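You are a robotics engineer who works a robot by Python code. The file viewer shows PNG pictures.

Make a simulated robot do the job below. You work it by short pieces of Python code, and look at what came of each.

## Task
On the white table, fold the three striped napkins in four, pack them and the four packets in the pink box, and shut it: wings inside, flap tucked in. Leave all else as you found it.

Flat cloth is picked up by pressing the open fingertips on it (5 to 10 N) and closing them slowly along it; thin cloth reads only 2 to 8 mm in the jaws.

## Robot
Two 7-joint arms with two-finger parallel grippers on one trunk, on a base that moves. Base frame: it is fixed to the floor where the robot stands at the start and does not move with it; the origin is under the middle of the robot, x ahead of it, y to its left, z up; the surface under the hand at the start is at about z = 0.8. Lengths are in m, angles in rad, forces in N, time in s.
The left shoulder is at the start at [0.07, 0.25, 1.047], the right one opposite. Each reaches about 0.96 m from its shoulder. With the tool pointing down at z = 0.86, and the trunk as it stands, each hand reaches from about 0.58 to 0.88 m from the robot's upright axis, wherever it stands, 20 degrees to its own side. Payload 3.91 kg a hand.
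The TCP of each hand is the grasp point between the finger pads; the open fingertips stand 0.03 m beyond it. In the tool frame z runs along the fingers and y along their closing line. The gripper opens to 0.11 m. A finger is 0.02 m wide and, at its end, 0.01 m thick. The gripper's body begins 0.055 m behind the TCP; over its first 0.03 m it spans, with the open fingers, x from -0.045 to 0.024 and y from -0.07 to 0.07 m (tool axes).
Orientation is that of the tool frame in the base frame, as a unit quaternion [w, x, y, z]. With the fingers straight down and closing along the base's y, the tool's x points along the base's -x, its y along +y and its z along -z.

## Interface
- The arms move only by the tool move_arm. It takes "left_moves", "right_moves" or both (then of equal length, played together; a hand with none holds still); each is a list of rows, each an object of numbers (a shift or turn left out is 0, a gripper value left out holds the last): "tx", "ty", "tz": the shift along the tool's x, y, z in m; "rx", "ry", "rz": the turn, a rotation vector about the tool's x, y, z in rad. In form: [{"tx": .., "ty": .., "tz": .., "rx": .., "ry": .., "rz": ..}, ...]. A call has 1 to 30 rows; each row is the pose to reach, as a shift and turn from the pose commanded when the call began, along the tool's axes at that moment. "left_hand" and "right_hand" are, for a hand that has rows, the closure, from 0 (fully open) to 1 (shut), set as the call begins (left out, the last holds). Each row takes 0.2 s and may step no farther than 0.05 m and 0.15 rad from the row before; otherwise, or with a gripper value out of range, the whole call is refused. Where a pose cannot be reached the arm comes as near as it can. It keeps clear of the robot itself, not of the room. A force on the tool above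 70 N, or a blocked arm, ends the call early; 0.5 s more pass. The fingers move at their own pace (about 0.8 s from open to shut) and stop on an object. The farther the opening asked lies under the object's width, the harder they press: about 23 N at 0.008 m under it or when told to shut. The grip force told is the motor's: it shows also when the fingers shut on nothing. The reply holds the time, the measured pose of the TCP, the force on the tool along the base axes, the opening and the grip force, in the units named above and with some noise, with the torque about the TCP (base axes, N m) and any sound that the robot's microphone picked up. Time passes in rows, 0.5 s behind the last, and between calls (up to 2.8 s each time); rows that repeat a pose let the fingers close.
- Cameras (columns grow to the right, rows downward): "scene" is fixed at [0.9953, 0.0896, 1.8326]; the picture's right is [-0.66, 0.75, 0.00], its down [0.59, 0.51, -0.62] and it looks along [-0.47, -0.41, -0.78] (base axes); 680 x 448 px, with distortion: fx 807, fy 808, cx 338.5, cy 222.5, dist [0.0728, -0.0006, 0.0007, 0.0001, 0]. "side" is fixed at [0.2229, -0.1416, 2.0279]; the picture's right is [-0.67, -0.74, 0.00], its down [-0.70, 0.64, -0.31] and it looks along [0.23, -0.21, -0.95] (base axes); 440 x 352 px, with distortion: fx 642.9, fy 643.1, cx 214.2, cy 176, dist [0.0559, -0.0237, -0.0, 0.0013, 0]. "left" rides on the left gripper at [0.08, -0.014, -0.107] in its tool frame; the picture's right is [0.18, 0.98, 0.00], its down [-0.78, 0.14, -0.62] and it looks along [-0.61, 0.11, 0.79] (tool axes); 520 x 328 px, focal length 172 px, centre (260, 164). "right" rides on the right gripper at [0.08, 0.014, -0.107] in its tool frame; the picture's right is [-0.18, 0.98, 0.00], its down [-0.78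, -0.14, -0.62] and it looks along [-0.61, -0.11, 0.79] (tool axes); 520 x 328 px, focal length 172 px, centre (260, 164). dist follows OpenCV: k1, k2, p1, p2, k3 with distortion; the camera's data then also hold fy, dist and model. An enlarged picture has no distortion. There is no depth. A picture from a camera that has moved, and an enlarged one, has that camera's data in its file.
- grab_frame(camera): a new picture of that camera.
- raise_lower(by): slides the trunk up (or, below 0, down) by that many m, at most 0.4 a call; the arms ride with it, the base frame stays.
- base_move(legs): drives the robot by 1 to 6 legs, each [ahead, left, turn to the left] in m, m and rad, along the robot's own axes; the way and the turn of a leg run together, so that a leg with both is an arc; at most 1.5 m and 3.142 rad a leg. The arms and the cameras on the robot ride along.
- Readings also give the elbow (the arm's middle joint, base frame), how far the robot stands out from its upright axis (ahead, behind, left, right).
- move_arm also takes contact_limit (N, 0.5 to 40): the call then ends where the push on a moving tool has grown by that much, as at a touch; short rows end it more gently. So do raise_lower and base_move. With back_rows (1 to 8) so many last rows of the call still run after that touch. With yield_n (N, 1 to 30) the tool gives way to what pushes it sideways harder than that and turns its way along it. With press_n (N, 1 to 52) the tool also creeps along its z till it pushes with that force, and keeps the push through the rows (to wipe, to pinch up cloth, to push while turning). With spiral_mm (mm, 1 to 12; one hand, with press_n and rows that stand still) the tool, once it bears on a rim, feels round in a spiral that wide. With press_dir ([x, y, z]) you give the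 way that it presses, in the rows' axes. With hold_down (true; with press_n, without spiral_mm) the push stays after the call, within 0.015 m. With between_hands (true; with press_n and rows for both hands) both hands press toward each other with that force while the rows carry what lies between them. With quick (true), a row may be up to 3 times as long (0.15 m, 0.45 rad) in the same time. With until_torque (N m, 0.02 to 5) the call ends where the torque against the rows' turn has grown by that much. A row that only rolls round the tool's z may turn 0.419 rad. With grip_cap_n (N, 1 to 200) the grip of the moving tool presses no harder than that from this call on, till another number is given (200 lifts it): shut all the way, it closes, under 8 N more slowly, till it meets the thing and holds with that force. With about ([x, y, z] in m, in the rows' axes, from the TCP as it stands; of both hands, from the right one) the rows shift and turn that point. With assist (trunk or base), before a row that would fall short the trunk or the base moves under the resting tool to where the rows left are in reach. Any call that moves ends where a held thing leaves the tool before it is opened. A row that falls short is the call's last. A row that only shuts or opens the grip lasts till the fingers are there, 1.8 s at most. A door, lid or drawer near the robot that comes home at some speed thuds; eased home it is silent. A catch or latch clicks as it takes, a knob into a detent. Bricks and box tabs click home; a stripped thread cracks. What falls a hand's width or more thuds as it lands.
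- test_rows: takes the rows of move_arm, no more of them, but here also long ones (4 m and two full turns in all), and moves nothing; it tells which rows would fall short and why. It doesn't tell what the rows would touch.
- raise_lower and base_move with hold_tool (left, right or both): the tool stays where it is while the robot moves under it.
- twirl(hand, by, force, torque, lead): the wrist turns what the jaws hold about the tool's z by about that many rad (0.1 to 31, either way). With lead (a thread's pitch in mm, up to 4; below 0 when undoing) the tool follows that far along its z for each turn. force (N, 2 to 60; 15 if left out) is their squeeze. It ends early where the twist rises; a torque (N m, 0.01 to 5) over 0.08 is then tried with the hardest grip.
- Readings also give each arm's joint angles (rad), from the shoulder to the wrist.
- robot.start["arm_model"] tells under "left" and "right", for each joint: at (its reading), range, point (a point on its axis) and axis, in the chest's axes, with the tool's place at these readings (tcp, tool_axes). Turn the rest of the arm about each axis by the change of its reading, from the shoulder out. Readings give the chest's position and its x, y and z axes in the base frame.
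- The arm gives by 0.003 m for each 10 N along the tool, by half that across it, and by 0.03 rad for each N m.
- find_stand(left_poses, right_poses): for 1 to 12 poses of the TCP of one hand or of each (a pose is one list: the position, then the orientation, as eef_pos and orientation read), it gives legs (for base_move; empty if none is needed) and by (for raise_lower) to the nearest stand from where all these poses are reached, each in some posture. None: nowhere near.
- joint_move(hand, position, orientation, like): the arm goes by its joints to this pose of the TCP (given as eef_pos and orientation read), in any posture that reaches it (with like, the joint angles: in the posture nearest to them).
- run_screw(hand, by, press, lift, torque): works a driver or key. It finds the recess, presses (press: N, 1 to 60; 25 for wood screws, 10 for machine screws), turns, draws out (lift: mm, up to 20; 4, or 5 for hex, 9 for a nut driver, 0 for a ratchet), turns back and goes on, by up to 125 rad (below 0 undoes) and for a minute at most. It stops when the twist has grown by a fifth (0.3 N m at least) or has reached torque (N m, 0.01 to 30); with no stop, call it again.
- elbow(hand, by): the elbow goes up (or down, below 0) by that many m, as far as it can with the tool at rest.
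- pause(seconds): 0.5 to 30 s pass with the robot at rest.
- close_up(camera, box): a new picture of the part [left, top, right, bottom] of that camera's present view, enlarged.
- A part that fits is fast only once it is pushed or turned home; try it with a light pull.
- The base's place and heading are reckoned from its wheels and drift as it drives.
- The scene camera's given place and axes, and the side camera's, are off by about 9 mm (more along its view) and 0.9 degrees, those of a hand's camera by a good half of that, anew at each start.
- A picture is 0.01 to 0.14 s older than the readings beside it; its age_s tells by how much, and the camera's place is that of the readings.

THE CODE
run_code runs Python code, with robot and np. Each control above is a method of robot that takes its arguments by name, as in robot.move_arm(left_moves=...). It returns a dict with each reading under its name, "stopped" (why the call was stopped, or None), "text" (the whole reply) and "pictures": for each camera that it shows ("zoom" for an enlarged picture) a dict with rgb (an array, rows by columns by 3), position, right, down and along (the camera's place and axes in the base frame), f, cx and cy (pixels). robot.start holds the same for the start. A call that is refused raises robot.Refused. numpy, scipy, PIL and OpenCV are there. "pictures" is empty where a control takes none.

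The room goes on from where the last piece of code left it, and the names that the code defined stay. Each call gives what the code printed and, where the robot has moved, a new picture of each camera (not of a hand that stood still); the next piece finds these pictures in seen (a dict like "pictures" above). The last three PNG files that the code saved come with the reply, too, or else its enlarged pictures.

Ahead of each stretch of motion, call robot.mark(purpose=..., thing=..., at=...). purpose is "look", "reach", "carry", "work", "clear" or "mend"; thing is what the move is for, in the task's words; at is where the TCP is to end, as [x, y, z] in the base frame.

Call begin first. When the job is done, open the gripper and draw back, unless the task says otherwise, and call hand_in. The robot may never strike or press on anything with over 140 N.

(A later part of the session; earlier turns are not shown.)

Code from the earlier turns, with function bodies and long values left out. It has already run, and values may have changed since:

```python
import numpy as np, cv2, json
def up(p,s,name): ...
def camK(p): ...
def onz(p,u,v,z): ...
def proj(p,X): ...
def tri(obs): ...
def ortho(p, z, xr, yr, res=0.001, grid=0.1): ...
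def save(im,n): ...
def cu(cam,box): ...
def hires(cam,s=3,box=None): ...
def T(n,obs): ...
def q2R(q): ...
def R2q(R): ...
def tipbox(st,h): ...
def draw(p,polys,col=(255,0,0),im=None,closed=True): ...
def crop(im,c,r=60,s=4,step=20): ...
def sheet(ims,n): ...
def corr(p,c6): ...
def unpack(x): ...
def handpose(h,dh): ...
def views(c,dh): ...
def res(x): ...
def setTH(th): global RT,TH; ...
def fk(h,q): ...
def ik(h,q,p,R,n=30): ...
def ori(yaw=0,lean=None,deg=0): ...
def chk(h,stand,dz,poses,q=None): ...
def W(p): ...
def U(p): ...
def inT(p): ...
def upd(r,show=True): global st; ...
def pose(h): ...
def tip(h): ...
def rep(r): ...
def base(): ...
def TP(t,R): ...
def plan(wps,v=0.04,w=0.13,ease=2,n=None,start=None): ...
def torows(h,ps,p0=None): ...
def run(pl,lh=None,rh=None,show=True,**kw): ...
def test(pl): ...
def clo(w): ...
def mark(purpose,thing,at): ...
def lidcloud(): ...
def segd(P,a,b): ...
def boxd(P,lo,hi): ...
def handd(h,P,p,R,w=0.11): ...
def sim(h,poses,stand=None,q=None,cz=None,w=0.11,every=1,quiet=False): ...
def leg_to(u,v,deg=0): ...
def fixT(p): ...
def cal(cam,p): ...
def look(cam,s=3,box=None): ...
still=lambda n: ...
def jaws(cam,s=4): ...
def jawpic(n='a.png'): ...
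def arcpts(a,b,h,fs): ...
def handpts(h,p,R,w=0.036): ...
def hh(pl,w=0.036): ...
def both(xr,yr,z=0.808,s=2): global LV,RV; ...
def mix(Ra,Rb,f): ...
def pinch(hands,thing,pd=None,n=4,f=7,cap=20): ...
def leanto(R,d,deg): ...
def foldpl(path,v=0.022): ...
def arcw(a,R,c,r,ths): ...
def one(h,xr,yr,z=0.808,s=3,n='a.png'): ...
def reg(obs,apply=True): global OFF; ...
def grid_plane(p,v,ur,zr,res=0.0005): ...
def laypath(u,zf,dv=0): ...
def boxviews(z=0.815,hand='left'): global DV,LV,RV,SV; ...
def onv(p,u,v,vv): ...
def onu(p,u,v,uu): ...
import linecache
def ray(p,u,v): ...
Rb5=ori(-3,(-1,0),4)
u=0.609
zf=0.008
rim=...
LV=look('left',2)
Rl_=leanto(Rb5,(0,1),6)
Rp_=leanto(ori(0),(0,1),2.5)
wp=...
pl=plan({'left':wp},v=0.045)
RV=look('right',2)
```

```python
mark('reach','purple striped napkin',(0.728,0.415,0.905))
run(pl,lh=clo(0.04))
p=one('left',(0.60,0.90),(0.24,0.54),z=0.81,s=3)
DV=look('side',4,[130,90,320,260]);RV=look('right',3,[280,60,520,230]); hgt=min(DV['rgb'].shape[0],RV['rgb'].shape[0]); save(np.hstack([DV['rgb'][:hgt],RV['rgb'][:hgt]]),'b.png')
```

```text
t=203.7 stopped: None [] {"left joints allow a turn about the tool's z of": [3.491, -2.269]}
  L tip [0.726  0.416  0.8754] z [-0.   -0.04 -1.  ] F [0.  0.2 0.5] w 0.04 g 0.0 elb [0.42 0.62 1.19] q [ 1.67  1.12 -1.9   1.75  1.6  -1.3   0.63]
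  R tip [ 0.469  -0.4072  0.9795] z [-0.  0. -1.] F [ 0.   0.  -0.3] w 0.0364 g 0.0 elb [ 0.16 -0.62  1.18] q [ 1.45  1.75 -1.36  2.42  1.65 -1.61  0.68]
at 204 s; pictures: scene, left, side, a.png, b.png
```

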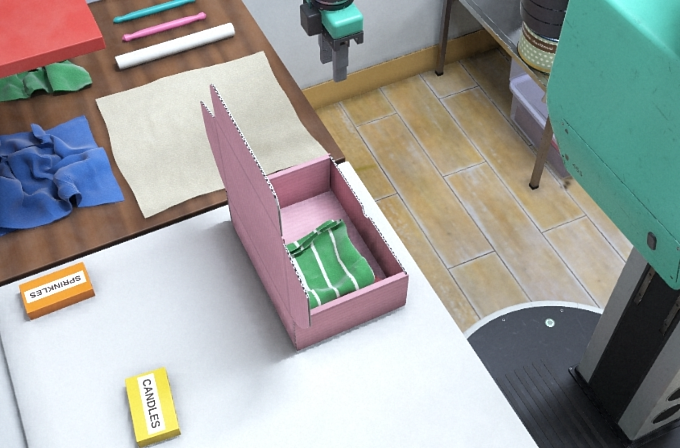

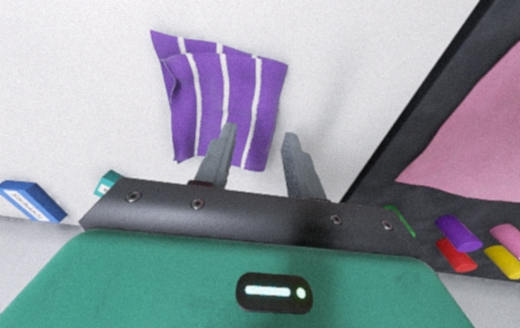

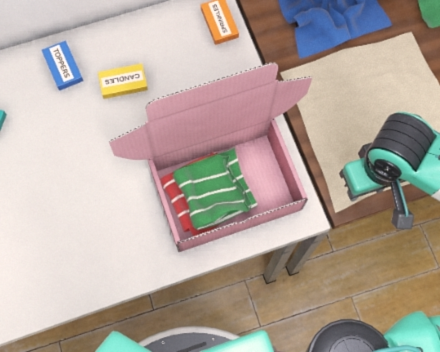

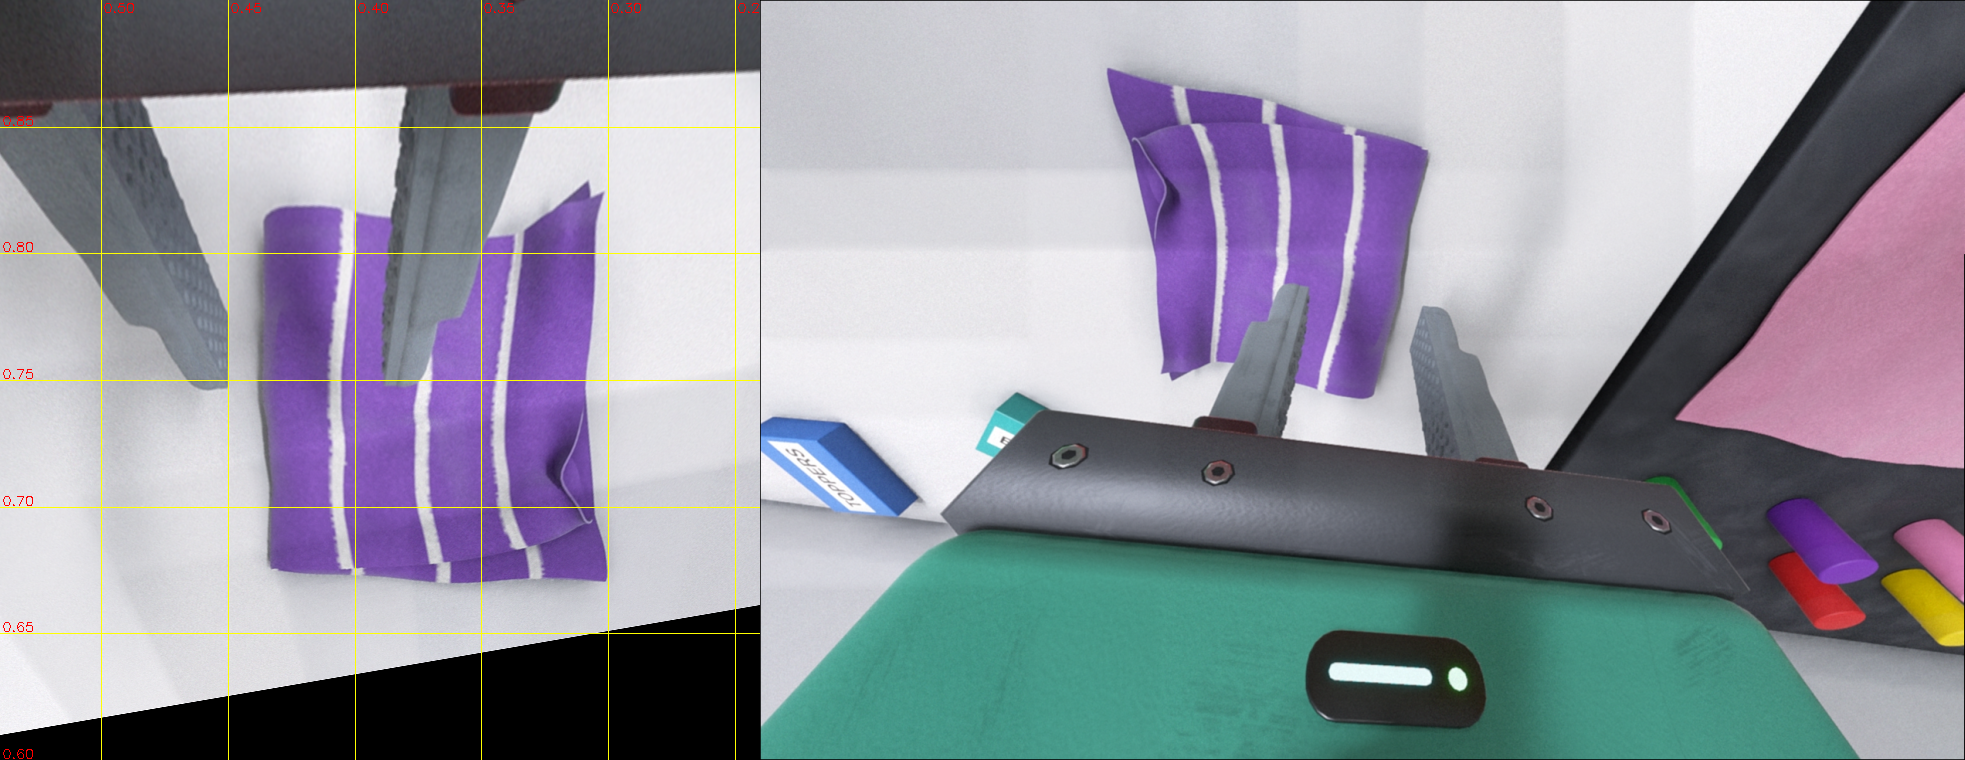

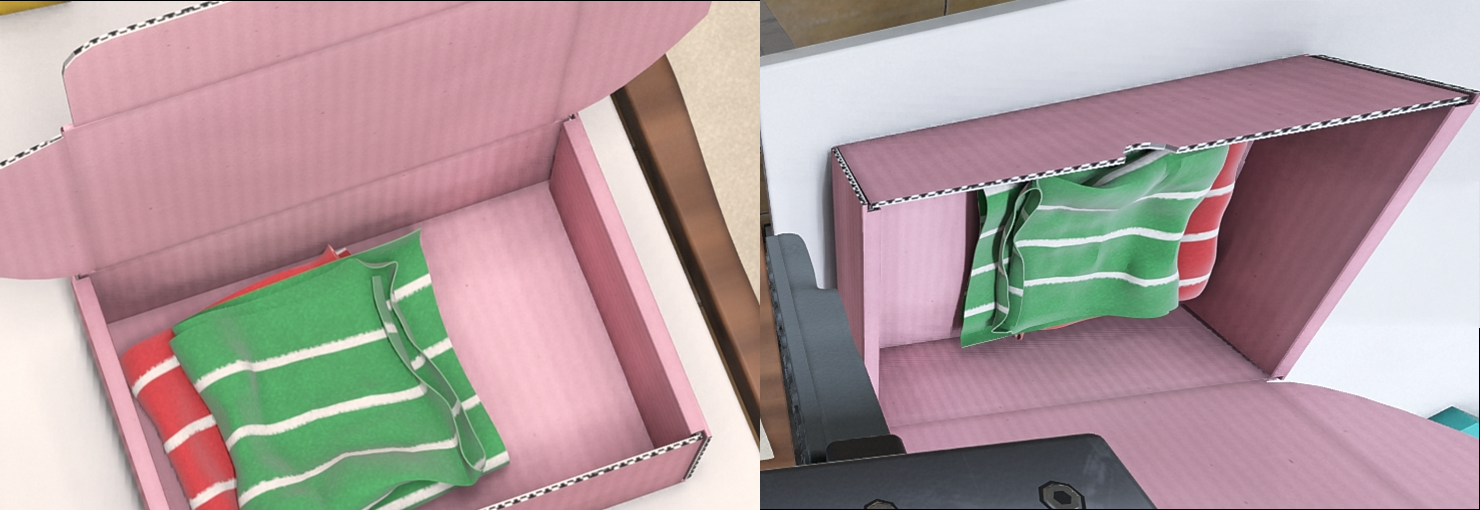

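```python
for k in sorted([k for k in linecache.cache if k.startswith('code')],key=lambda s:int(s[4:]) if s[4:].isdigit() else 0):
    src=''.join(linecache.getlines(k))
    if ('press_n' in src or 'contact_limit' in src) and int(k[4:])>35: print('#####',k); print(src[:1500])
DV=look('side',6,[205,135,275,225]);RV=look('right',6,[335,105,415,185]);SV=look('scene',6,[275,200,375,290])
save(np.hstack([DV['rgb'][:480],RV['rgb'][:480],SV['rgb'][:480]]),'b.png'); print(DV['rgb'].shape,RV['rgb'].shape,SV['rgb'].shape)
```

```text
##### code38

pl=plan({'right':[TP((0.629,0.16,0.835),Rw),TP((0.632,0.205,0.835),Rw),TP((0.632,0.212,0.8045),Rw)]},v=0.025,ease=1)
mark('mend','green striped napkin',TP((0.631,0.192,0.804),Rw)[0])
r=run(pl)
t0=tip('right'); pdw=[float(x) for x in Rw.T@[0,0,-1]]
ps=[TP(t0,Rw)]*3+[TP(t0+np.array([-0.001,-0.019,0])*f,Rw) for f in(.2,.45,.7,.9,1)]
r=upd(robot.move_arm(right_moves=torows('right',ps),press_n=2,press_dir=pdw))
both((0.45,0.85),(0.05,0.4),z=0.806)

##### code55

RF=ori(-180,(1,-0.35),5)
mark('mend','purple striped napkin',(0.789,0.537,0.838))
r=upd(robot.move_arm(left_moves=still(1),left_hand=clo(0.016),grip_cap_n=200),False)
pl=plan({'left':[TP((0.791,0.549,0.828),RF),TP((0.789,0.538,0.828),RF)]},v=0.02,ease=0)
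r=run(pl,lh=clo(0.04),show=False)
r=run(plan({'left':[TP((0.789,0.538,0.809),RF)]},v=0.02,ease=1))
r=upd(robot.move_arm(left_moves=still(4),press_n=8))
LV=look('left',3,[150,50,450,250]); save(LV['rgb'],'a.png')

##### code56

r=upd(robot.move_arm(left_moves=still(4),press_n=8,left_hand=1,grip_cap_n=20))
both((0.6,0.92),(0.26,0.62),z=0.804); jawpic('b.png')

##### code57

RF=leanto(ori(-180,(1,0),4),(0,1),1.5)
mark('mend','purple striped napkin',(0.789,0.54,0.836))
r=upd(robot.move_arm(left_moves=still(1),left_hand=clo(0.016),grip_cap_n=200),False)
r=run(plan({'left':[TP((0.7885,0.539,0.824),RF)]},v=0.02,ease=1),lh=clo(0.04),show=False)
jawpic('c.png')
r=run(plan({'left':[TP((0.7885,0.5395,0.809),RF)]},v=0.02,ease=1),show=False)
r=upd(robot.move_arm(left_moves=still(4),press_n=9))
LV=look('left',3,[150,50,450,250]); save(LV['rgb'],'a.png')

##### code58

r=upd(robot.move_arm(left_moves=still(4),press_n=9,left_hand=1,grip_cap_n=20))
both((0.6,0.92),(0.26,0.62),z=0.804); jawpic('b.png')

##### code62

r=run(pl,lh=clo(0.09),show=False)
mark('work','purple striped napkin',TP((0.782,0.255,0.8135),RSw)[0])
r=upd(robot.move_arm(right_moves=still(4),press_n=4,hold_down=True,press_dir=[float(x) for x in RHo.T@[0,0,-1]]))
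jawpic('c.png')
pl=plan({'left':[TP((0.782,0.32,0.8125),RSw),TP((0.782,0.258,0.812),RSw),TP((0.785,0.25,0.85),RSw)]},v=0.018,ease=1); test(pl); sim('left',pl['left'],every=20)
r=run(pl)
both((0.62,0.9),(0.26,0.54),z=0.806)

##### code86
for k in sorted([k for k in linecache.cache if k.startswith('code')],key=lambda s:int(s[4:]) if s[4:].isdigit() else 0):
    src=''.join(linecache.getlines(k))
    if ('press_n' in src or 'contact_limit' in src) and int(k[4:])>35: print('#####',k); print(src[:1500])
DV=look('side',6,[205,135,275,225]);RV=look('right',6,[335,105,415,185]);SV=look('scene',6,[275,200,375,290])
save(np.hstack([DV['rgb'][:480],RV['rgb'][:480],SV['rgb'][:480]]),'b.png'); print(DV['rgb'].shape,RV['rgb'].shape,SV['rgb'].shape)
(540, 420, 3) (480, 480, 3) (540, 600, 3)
at 204 s; pictures: b.png
```

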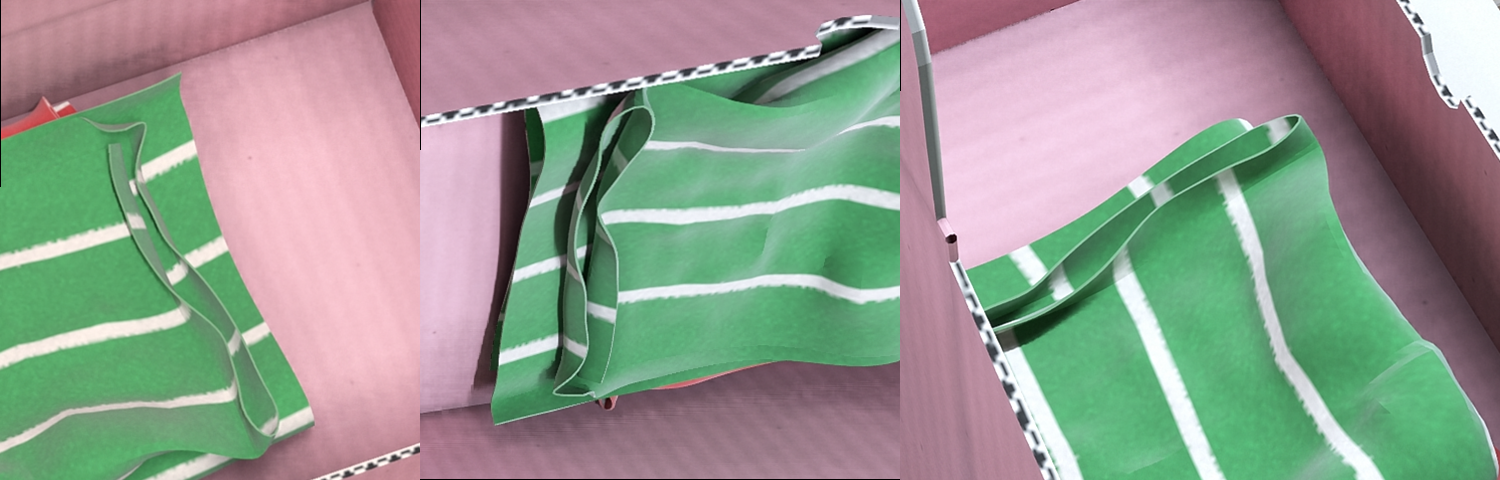

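```python
for n,d,r_,s in [('stripe mid top hem',(178,303),(600,215),(1122,252)),('stripe near top hem',(233,385),(642,148),(1225,170)),('stripe far hem',(128,225),(617,297),None),('far bottom corner',(180,73),(494,424),None),('loop',(272,432),(640,106),(1295,116))]:
    obs=[(DV,*d),(RV,r_[0]-420,r_[1])]+([(SV,s[0]-900,s[1])] if s else [])
    X,e=tri(obs); print(n,X.round(3),e)
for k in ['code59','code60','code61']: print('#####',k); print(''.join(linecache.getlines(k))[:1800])
```

```text
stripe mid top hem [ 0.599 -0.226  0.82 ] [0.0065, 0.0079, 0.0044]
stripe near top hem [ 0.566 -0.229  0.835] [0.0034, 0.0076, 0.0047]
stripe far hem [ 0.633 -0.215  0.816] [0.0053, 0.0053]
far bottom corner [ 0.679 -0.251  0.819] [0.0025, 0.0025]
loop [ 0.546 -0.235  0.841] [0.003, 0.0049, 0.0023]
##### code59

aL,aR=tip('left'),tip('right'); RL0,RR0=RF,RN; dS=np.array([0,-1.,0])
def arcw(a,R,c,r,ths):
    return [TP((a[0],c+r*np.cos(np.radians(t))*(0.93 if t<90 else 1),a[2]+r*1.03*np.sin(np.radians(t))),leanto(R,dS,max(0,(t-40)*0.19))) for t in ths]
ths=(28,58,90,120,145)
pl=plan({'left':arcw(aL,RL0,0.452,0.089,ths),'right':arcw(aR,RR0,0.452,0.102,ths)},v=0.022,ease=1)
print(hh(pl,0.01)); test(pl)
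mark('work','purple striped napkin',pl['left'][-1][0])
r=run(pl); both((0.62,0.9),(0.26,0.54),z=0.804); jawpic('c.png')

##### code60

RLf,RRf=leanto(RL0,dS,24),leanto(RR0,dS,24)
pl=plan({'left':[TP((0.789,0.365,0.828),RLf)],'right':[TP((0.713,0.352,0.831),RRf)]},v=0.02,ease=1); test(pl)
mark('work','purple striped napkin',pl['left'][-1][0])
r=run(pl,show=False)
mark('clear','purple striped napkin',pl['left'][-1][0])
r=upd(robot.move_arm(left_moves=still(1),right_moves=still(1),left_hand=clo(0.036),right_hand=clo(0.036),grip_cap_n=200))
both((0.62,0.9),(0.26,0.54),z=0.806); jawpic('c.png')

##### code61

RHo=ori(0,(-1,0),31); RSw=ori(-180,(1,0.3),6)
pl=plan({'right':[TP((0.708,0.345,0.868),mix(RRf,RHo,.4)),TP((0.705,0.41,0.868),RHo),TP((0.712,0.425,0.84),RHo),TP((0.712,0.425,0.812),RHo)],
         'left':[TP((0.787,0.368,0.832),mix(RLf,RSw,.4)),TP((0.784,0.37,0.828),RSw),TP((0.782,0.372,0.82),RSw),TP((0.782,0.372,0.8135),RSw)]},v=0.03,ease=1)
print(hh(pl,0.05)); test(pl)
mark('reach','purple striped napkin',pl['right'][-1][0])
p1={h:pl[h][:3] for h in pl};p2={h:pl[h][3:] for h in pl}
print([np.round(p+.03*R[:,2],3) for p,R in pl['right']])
at 204 s; pictures: none, as the robot has not moved
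```

```python
mark('reach','purple striped napkin',(0.741,0.421,0.84))
run(plan({'left':[TP((0.739,0.420,0.84),Rp_),TP((0.741,0.421,0.811),Rp_)]},v=0.03),show=False)
r=pinch(['left'],'purple striped napkin',f=8)
p=one('left',(0.60,0.90),(0.24,0.54),z=0.81,s=3)
```

```text
t=206.2 stopped: None [] {'left_mean force': [0.18, 0.56, 2.39], 'right_mean force': [-0.07, 0.01, -0.48], "left joints allow a turn about the tool's z of": [3.491, -2.269]}
  L tip [0.7419 0.4207 0.8041] z [ 0.   -0.04 -1.  ] F [-0.7  1.5  9.2] w 0.04 g 0.1 elb [0.45 0.61 1.16] q [ 1.54  1.05 -1.93  1.63  1.57 -1.16  0.6 ]
  R tip [ 0.4684 -0.4076  0.9798] z [-0.  0. -1.] F [ 0.2 -0.2 -0.6] w 0.0364 g 0.1 elb [ 0.16 -0.62  1.19] q [ 1.44  1.75 -1.37  2.42  1.65 -1.6   0.68]
t=208.4 stopped: None [] {'left_mean force': [0.84, 0.86, 7.78], 'right_mean force': [-0.02, 0.02, -0.48], "left joints allow a turn about the tool's z of": [3.491, -2.269]}
  L tip [0.7422 0.4208 0.8047] z [ 0.   -0.05 -1.  ] F [0.6 1.  8.3] w 0.0032 g 22.8 elb [0.45 0.61 1.16] q [ 1.54  1.05 -1.92  1.63  1.57 -1.17  0.59]
  R tip [ 0.4688 -0.4076  0.9796] z [-0.  0. -1.] F [ 0.  -0.1 -0.5] w 0.0364 g 0.1 elb [ 0.16 -0.62  1.19] q [ 1.44  1.74 -1.37  2.42  1.65 -1.6   0.68]
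at 209 s; pictures: scene, left, side, a.png
```

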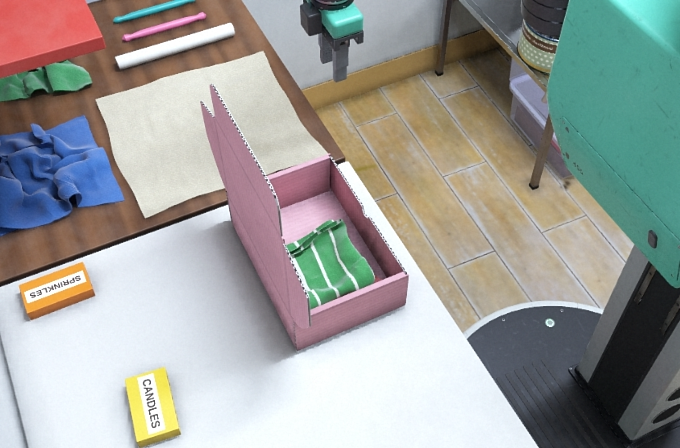

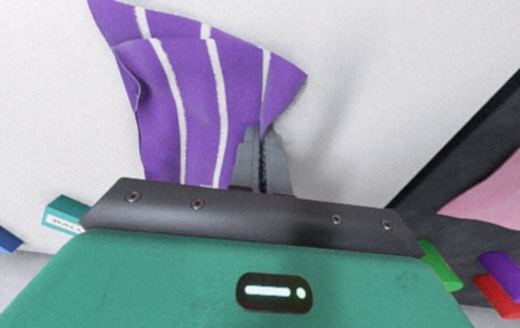

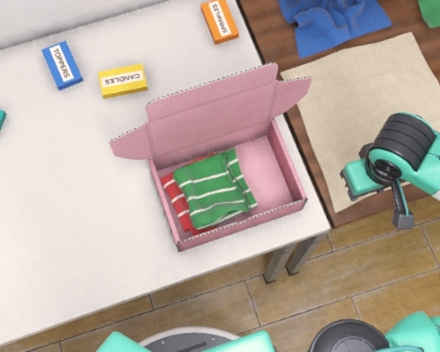

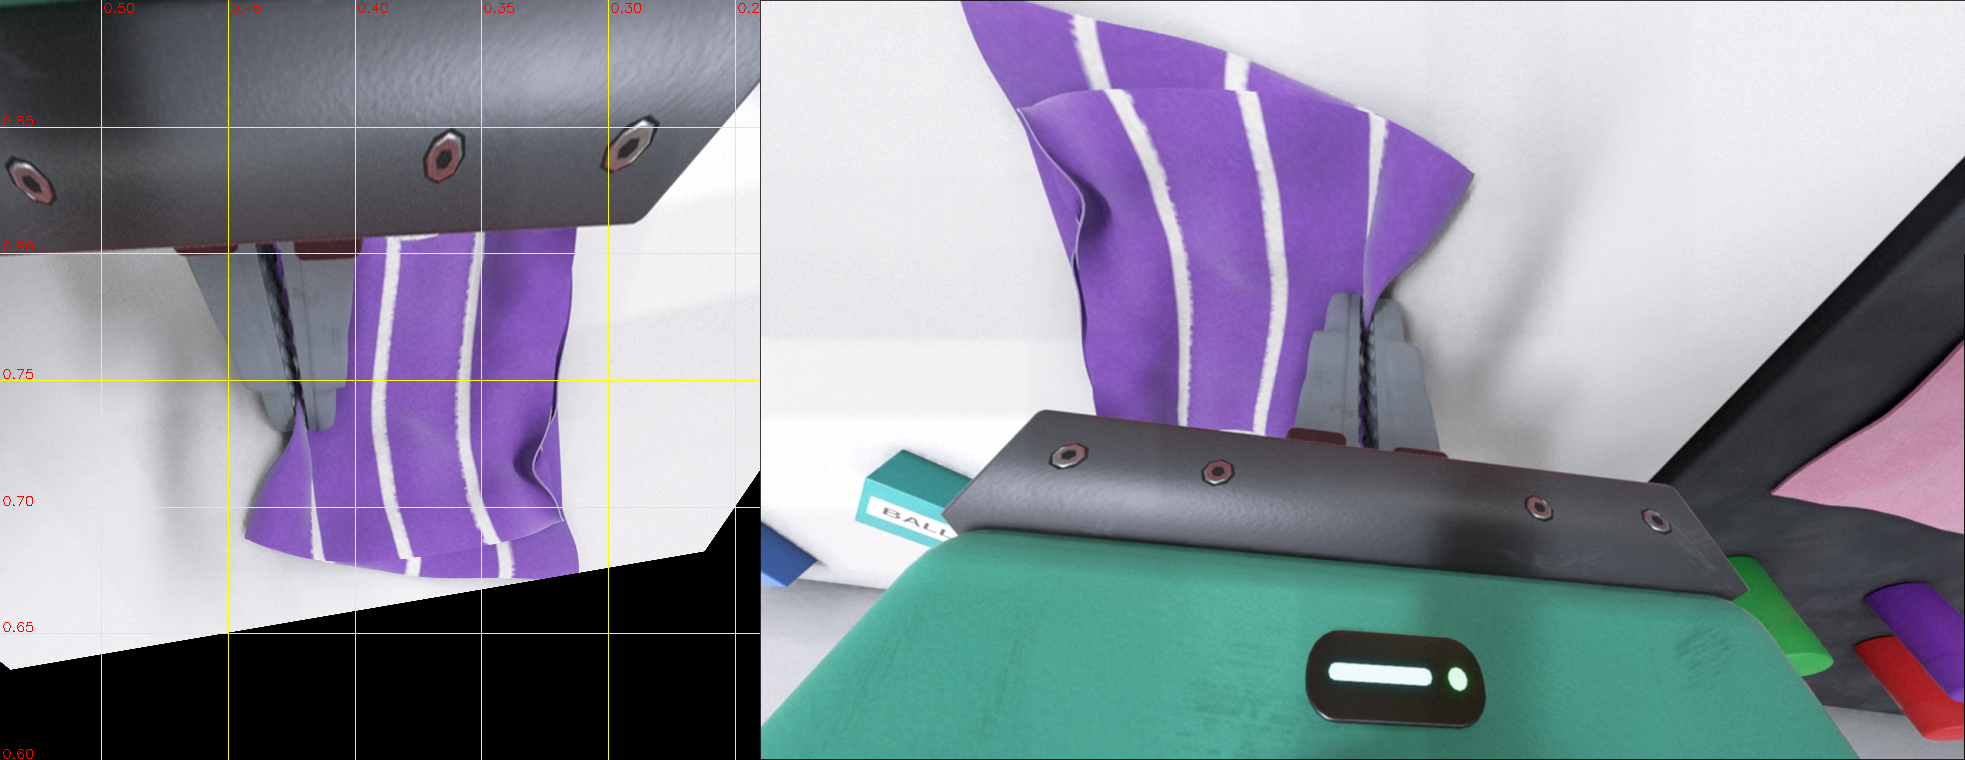

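```python
mark('carry','purple striped napkin',(0.598,-0.02,1.065))
wp=[TP((0.742,0.414,0.84),Rp_),TP((0.741,0.385,0.90),ori(0)),TP((0.735,0.35,0.955),ori(0)),TP((0.68,0.22,1.015),mix(ori(0),Rb5,.5)),TP((0.60,-0.02,1.04),Rb5)]
plP=plan({'left':wp},v=0.033,w=0.12)
print([np.round(p+.03*R[:,2],3) for p,R in plP['left']])
k=7
run({'left':plP['left'][:k]})
LV=look('left',2);save(LV['rgb'],'a.png')
```

```text
[array([0.742, 0.419, 0.815]), array([0.742, 0.415, 0.836]), array([0.742, 0.404, 0.866]), array([0.741, 0.388, 0.894]), array([0.74 , 0.373, 0.922]), array([0.736, 0.356, 0.949]), array([0.73 , 0.332, 0.969]), array([0.719, 0.306, 0.985]), array([0.706, 0.279, 0.997]), array([0.693, 0.251, 1.007]), array([0.681, 0.222, 1.015]), array([0.67 , 0.193, 1.02 ]), array([0.659, 0.163, 1.025]), array([0.648, 0.133, 1.029]), array([0.638, 0.103, 1.033]), array([0.628, 0.072, 1.036]), array([0.618, 0.042, 1.038]), array([0.609, 0.011, 1.04 ]), array([ 0.603, -0.01 ,  1.04 ]), array([ 0.6 , -0.02,  1.04])]
t=210.6 stopped: None [] {"left joints allow a turn about the tool's z of": [3.84, -2.094]}
  L tip [0.729  0.331  0.9653] z [ 0.01 -0.   -1.  ] F [-0.5  0.4 -0.3] w 0.0028 g 22.5 elb [0.47 0.59 1.22] q [ 1.78  0.98 -1.81  1.83  1.66 -1.47  0.85]
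  R tip [ 0.4693 -0.4074  0.9795] z [-0.  0. -1.] F [-0.5 -0.2 -1.1] w 0.0364 g 0.0 elb [ 0.16 -0.62  1.18] q [ 1.45  1.75 -1.36  2.42  1.65 -1.61  0.68]
at 212 s; pictures: scene, left, side, a.png
```

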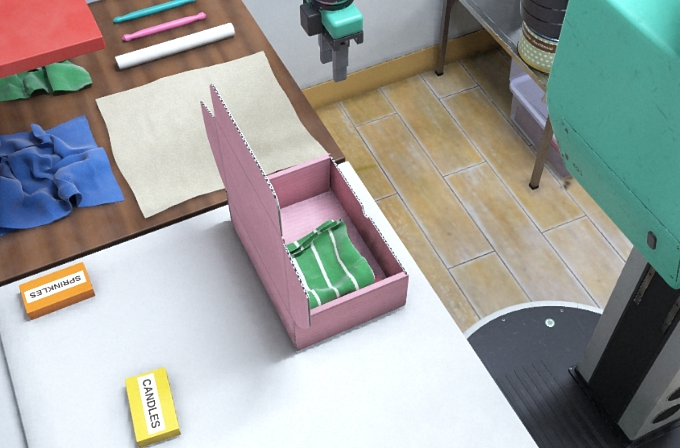

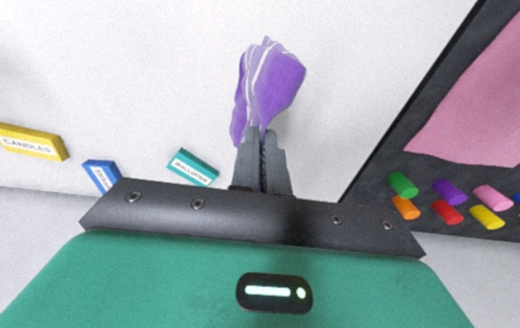

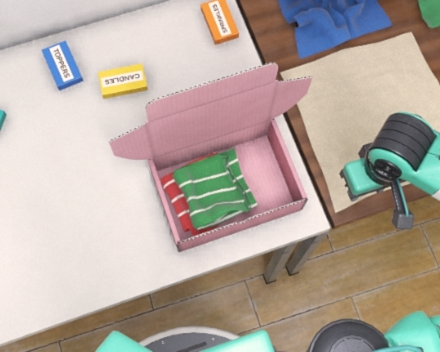

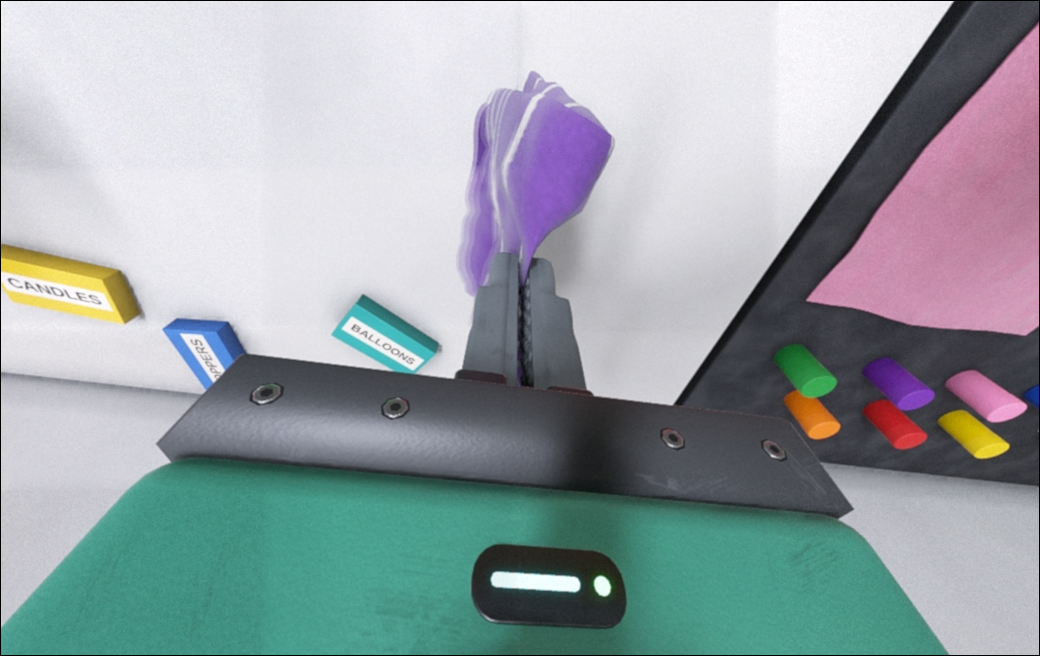

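```python
VB=look('left',6,[150,135,240,200]); VC=look('left',6,[0,110,140,205])
run({'left':plP['left'][k:]})
LV=look('left',2);SV=look('scene',3,[230,150,560,448])
save(np.hstack([VB['rgb'][:390],VC['rgb'][:390]]),'c.png'); save(VC['rgb'],'c2.png')
save(np.hstack([LV['rgb'],SV['rgb'][:656]]),'a.png')
```

```text
t=215.4 stopped: None [] {"left joints allow a turn about the tool's z of": [4.538, -1.396]}
  L tip [ 0.6005 -0.0215  1.0394] z [ 0.07  0.   -1.  ] F [-0.1  0.4  0.2] w 0.0028 g 22.7 elb [0.6  0.35 1.3 ] q [ 1.9   0.24 -1.67  1.94  1.79 -1.45  1.63]
  R tip [ 0.4693 -0.4079  0.9793] z [-0.  0. -1.] F [-0.3 -0.  -0.3] w 0.0364 g 0.1 elb [ 0.16 -0.62  1.19] q [ 1.44  1.74 -1.37  2.43  1.65 -1.61  0.68]
at 217 s; pictures: scene, left, side, c.png, c2.png
```

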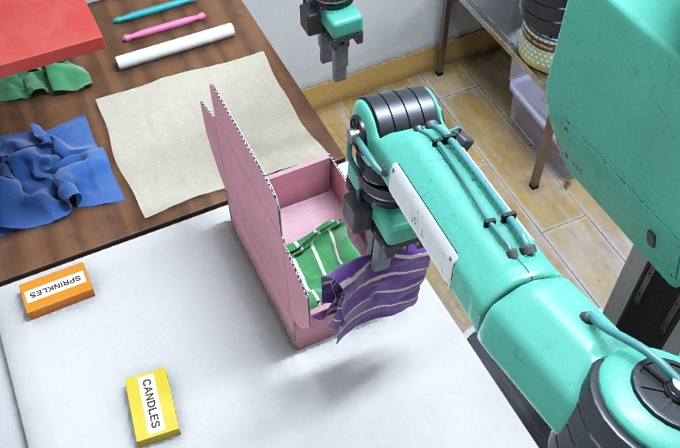

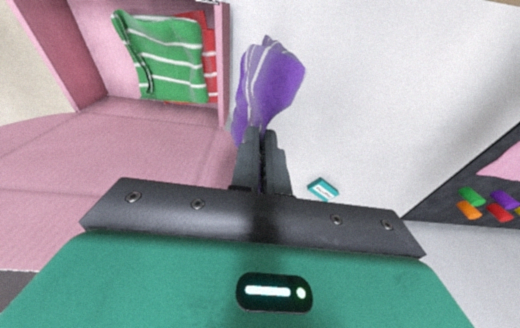

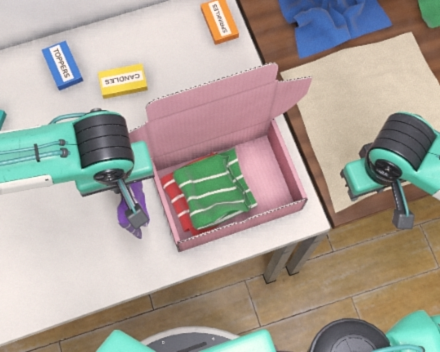

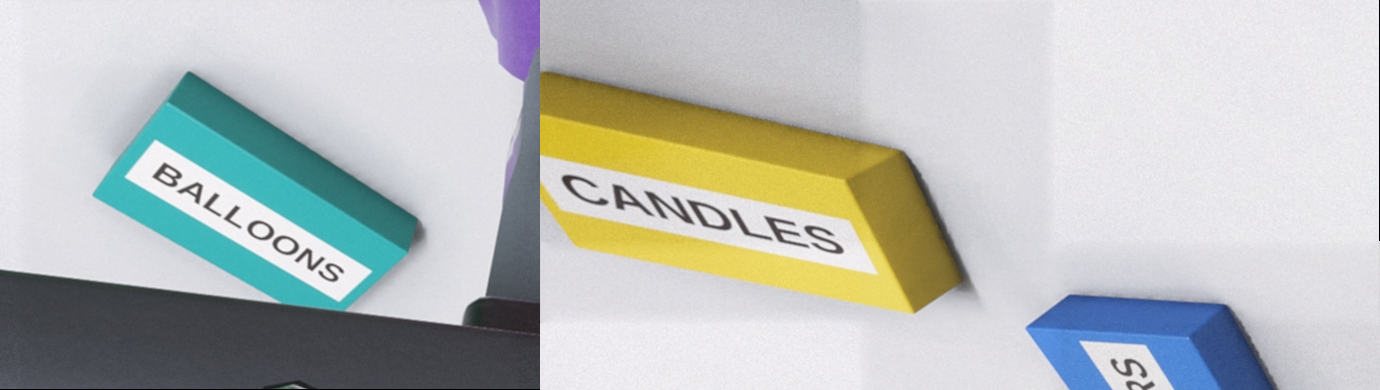

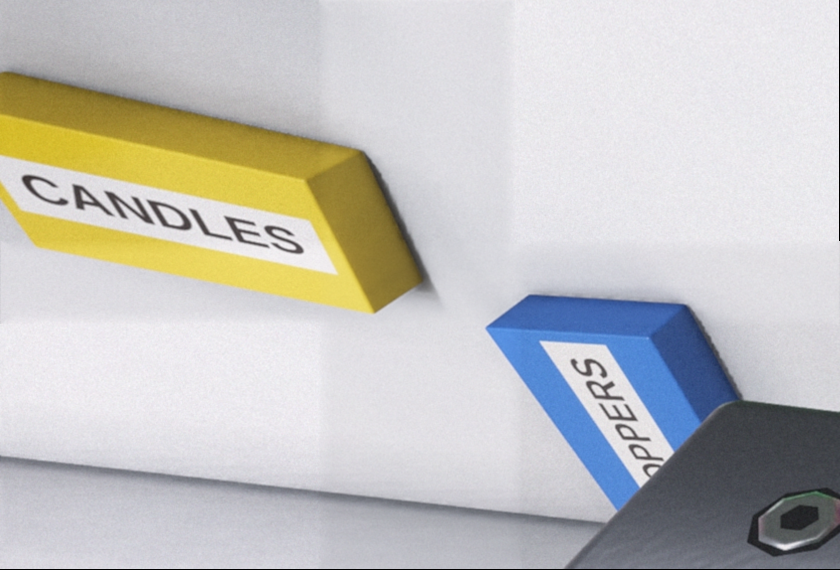

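```python
S0=cal('scene',robot.grab_frame(camera='scene')['pictures']['scene'])
for n,(u,v),vv in [('far bottom',(338,343),-0.012),('near bottom',(415,303),-0.02),('near top',(429,255),-0.01),('far top',(320,278),-0.005),('far hem',(311,315),-0.04)]:
    print(n,onv(S0,u,v,vv).round(3))
L0=cal('left',robot.grab_frame(camera='left')['pictures']['left'])
print(onz(L0,266,36,0.925).round(3),onz(L0,304,70,1.03).round(3))
print('balloons bottom',[onz(VB,*c,0.803).round(3) for c in [(189,71),(418,219)]],'top',[onz(VB,*c,0.822).round(3) for c in [(167,101),(408,251),(93,195)]])
print('candles bottom',[onz(VC,*c,0.803).round(3) for c in [(363,151),(422,285)]],'top',[onz(VC,*c,0.822).round(3) for c in [(307,181),(374,312),(36,246)]])
print('toppers bottom',[onz(VC,*c,0.803).round(3) for c in [(530,295),(685,304)]],'top',[onz(VC,*c,0.822).round(3) for c in [(486,327),(651,337)]])
save(SV['rgb'],'a.png')
```

```text
far bottom [ 0.66  -0.012  0.904]
near bottom [ 0.543 -0.02   0.907]
near top [ 0.538 -0.01   1.024]
far top [ 0.683 -0.005  1.076]
far hem [ 0.683 -0.04   0.948]
[ 0.54  -0.023  0.925] [0.547 0.003 1.03 ]
balloons bottom [array([0.868, 0.195, 0.803]), array([0.921, 0.272, 0.803])] top [array([0.867, 0.195, 0.822]), array([0.919, 0.272, 0.822]), array([0.912, 0.165, 0.822])]
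candles bottom [array([ 0.881, -0.032,  0.803]), array([ 0.937, -0.04 ,  0.803])] top [array([ 0.881, -0.032,  0.822]), array([ 0.934, -0.039,  0.822]), array([ 0.923, -0.132,  0.822])]
toppers bottom [array([ 0.935, -0.004,  0.803]), array([0.929, 0.048, 0.803])] top [array([ 0.934, -0.004,  0.822]), array([0.929, 0.05 , 0.822])]
at 217 s; pictures: a.png
```

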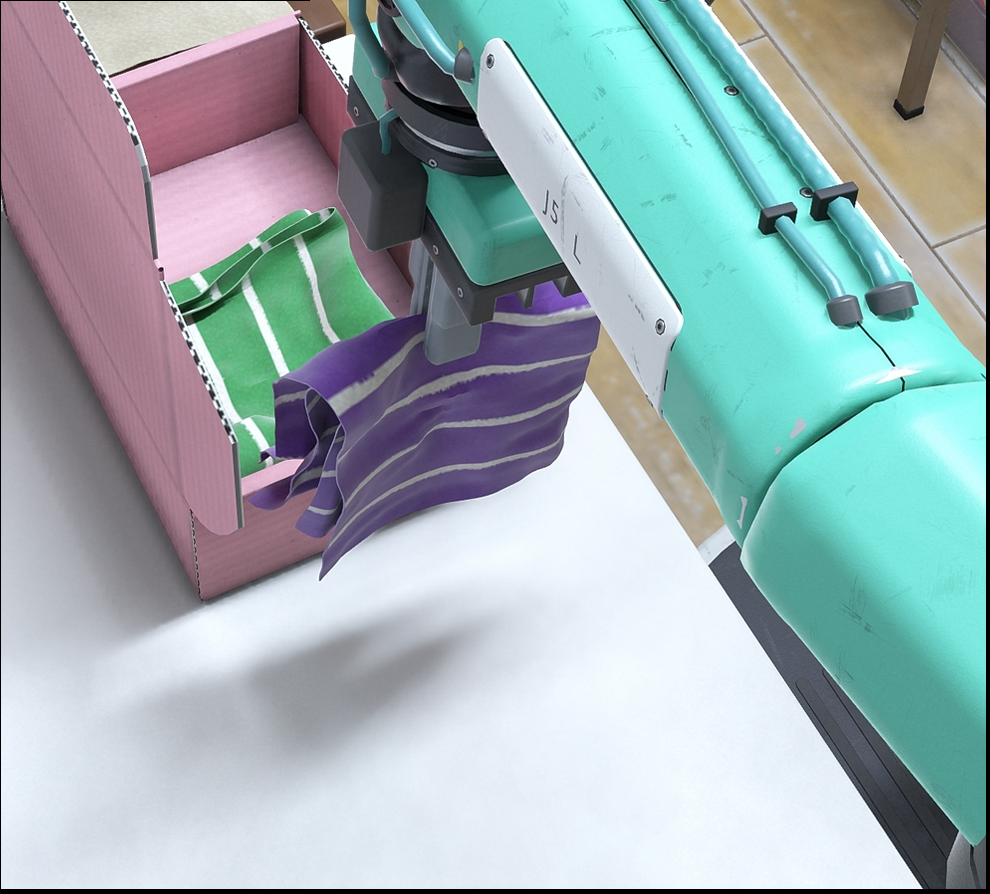

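```python
u=0.603
wp=[TP((u-0.002,-0.10,1.048),Rb5),TP((u,-0.22,1.035),Rb5),TP((u,-0.263,0.988),Rb5),TP((u,-0.254,0.948),Rb5),TP((u,-0.222,0.924),Rb5),TP((u,-0.19,0.90),Rb5),TP((u,-0.162,0.874),leanto(Rb5,(0,1),4)),TP((u,-0.146,0.85),leanto(Rb5,(0,1),6))]
pl=plan({'left':wp},v=0.026)
sim('left',pl['left'],w=0.01,every=5); print(hh({'left':pl['left'],'right':[pose('right')]*len(pl['left'])}).min())
mark('carry','purple striped napkin',(u,-0.146,0.88))
run(pl)
LV=look('left',2);RV=look('right',2)
save(np.hstack([ortho(p,0.83,(0.49,0.72),(-0.36,-0.05),0.0005,0.05) for p in(LV,RV)]),'a.png')
save(np.vstack([LV['rgb'],RV['rgb']]),'b.png')
```

```text
l [ 0.601 -0.03   1.041] err 0.000 arm 0.146 hand 0.065 [ 1.89  0.2  -1.67  1.9   1.8  -1.45  1.63] elb [0.6  0.34 1.3 ]
l [ 0.602 -0.148  1.046] err 0.000 arm 0.139 hand 0.055 [ 1.89 -0.09 -1.65  1.59  1.82 -1.47  1.63] elb [0.6  0.22 1.3 ]
l [ 0.603 -0.26   1.   ] err 0.000 arm 0.102 hand 0.045 [ 1.8  -0.39 -1.69  1.23  1.78 -1.45  1.56] elb [0.58 0.11 1.26]
l [ 0.603 -0.195  0.904] err 0.000 arm 0.056 hand 0.045 [ 1.72 -0.25 -1.86  1.46  1.69 -1.28  1.65] elb [0.61 0.16 1.23]
l [ 0.603 -0.146  0.85 ] err 0.000 arm 0.052 hand 0.041 [ 1.66 -0.1  -1.95  1.65  1.55 -1.09  1.72] elb [0.62 0.22 1.21]
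0.041
t=221.9 stopped: None [] {"left joints allow a turn about the tool's z of": [4.712, -1.222]}
  L tip [ 0.6024 -0.1455  0.8485] z [ 0.07 -0.1  -0.99] F [0.3 0.4 0.2] w 0.0028 g 23.2 elb [0.62 0.22 1.2 ] q [ 1.65 -0.07 -1.93  1.68  1.52 -1.11  1.72]
  R tip [ 0.4687 -0.4083  0.979 ] z [-0.  0. -1.] F [ 0.2  0.1 -0.6] w 0.0364 g 0.1 elb [ 0.16 -0.62  1.19] q [ 1.44  1.74 -1.37  2.43  1.65 -1.61  0.69]
at 222 s; pictures: scene, left, side, a.png, b.png
```

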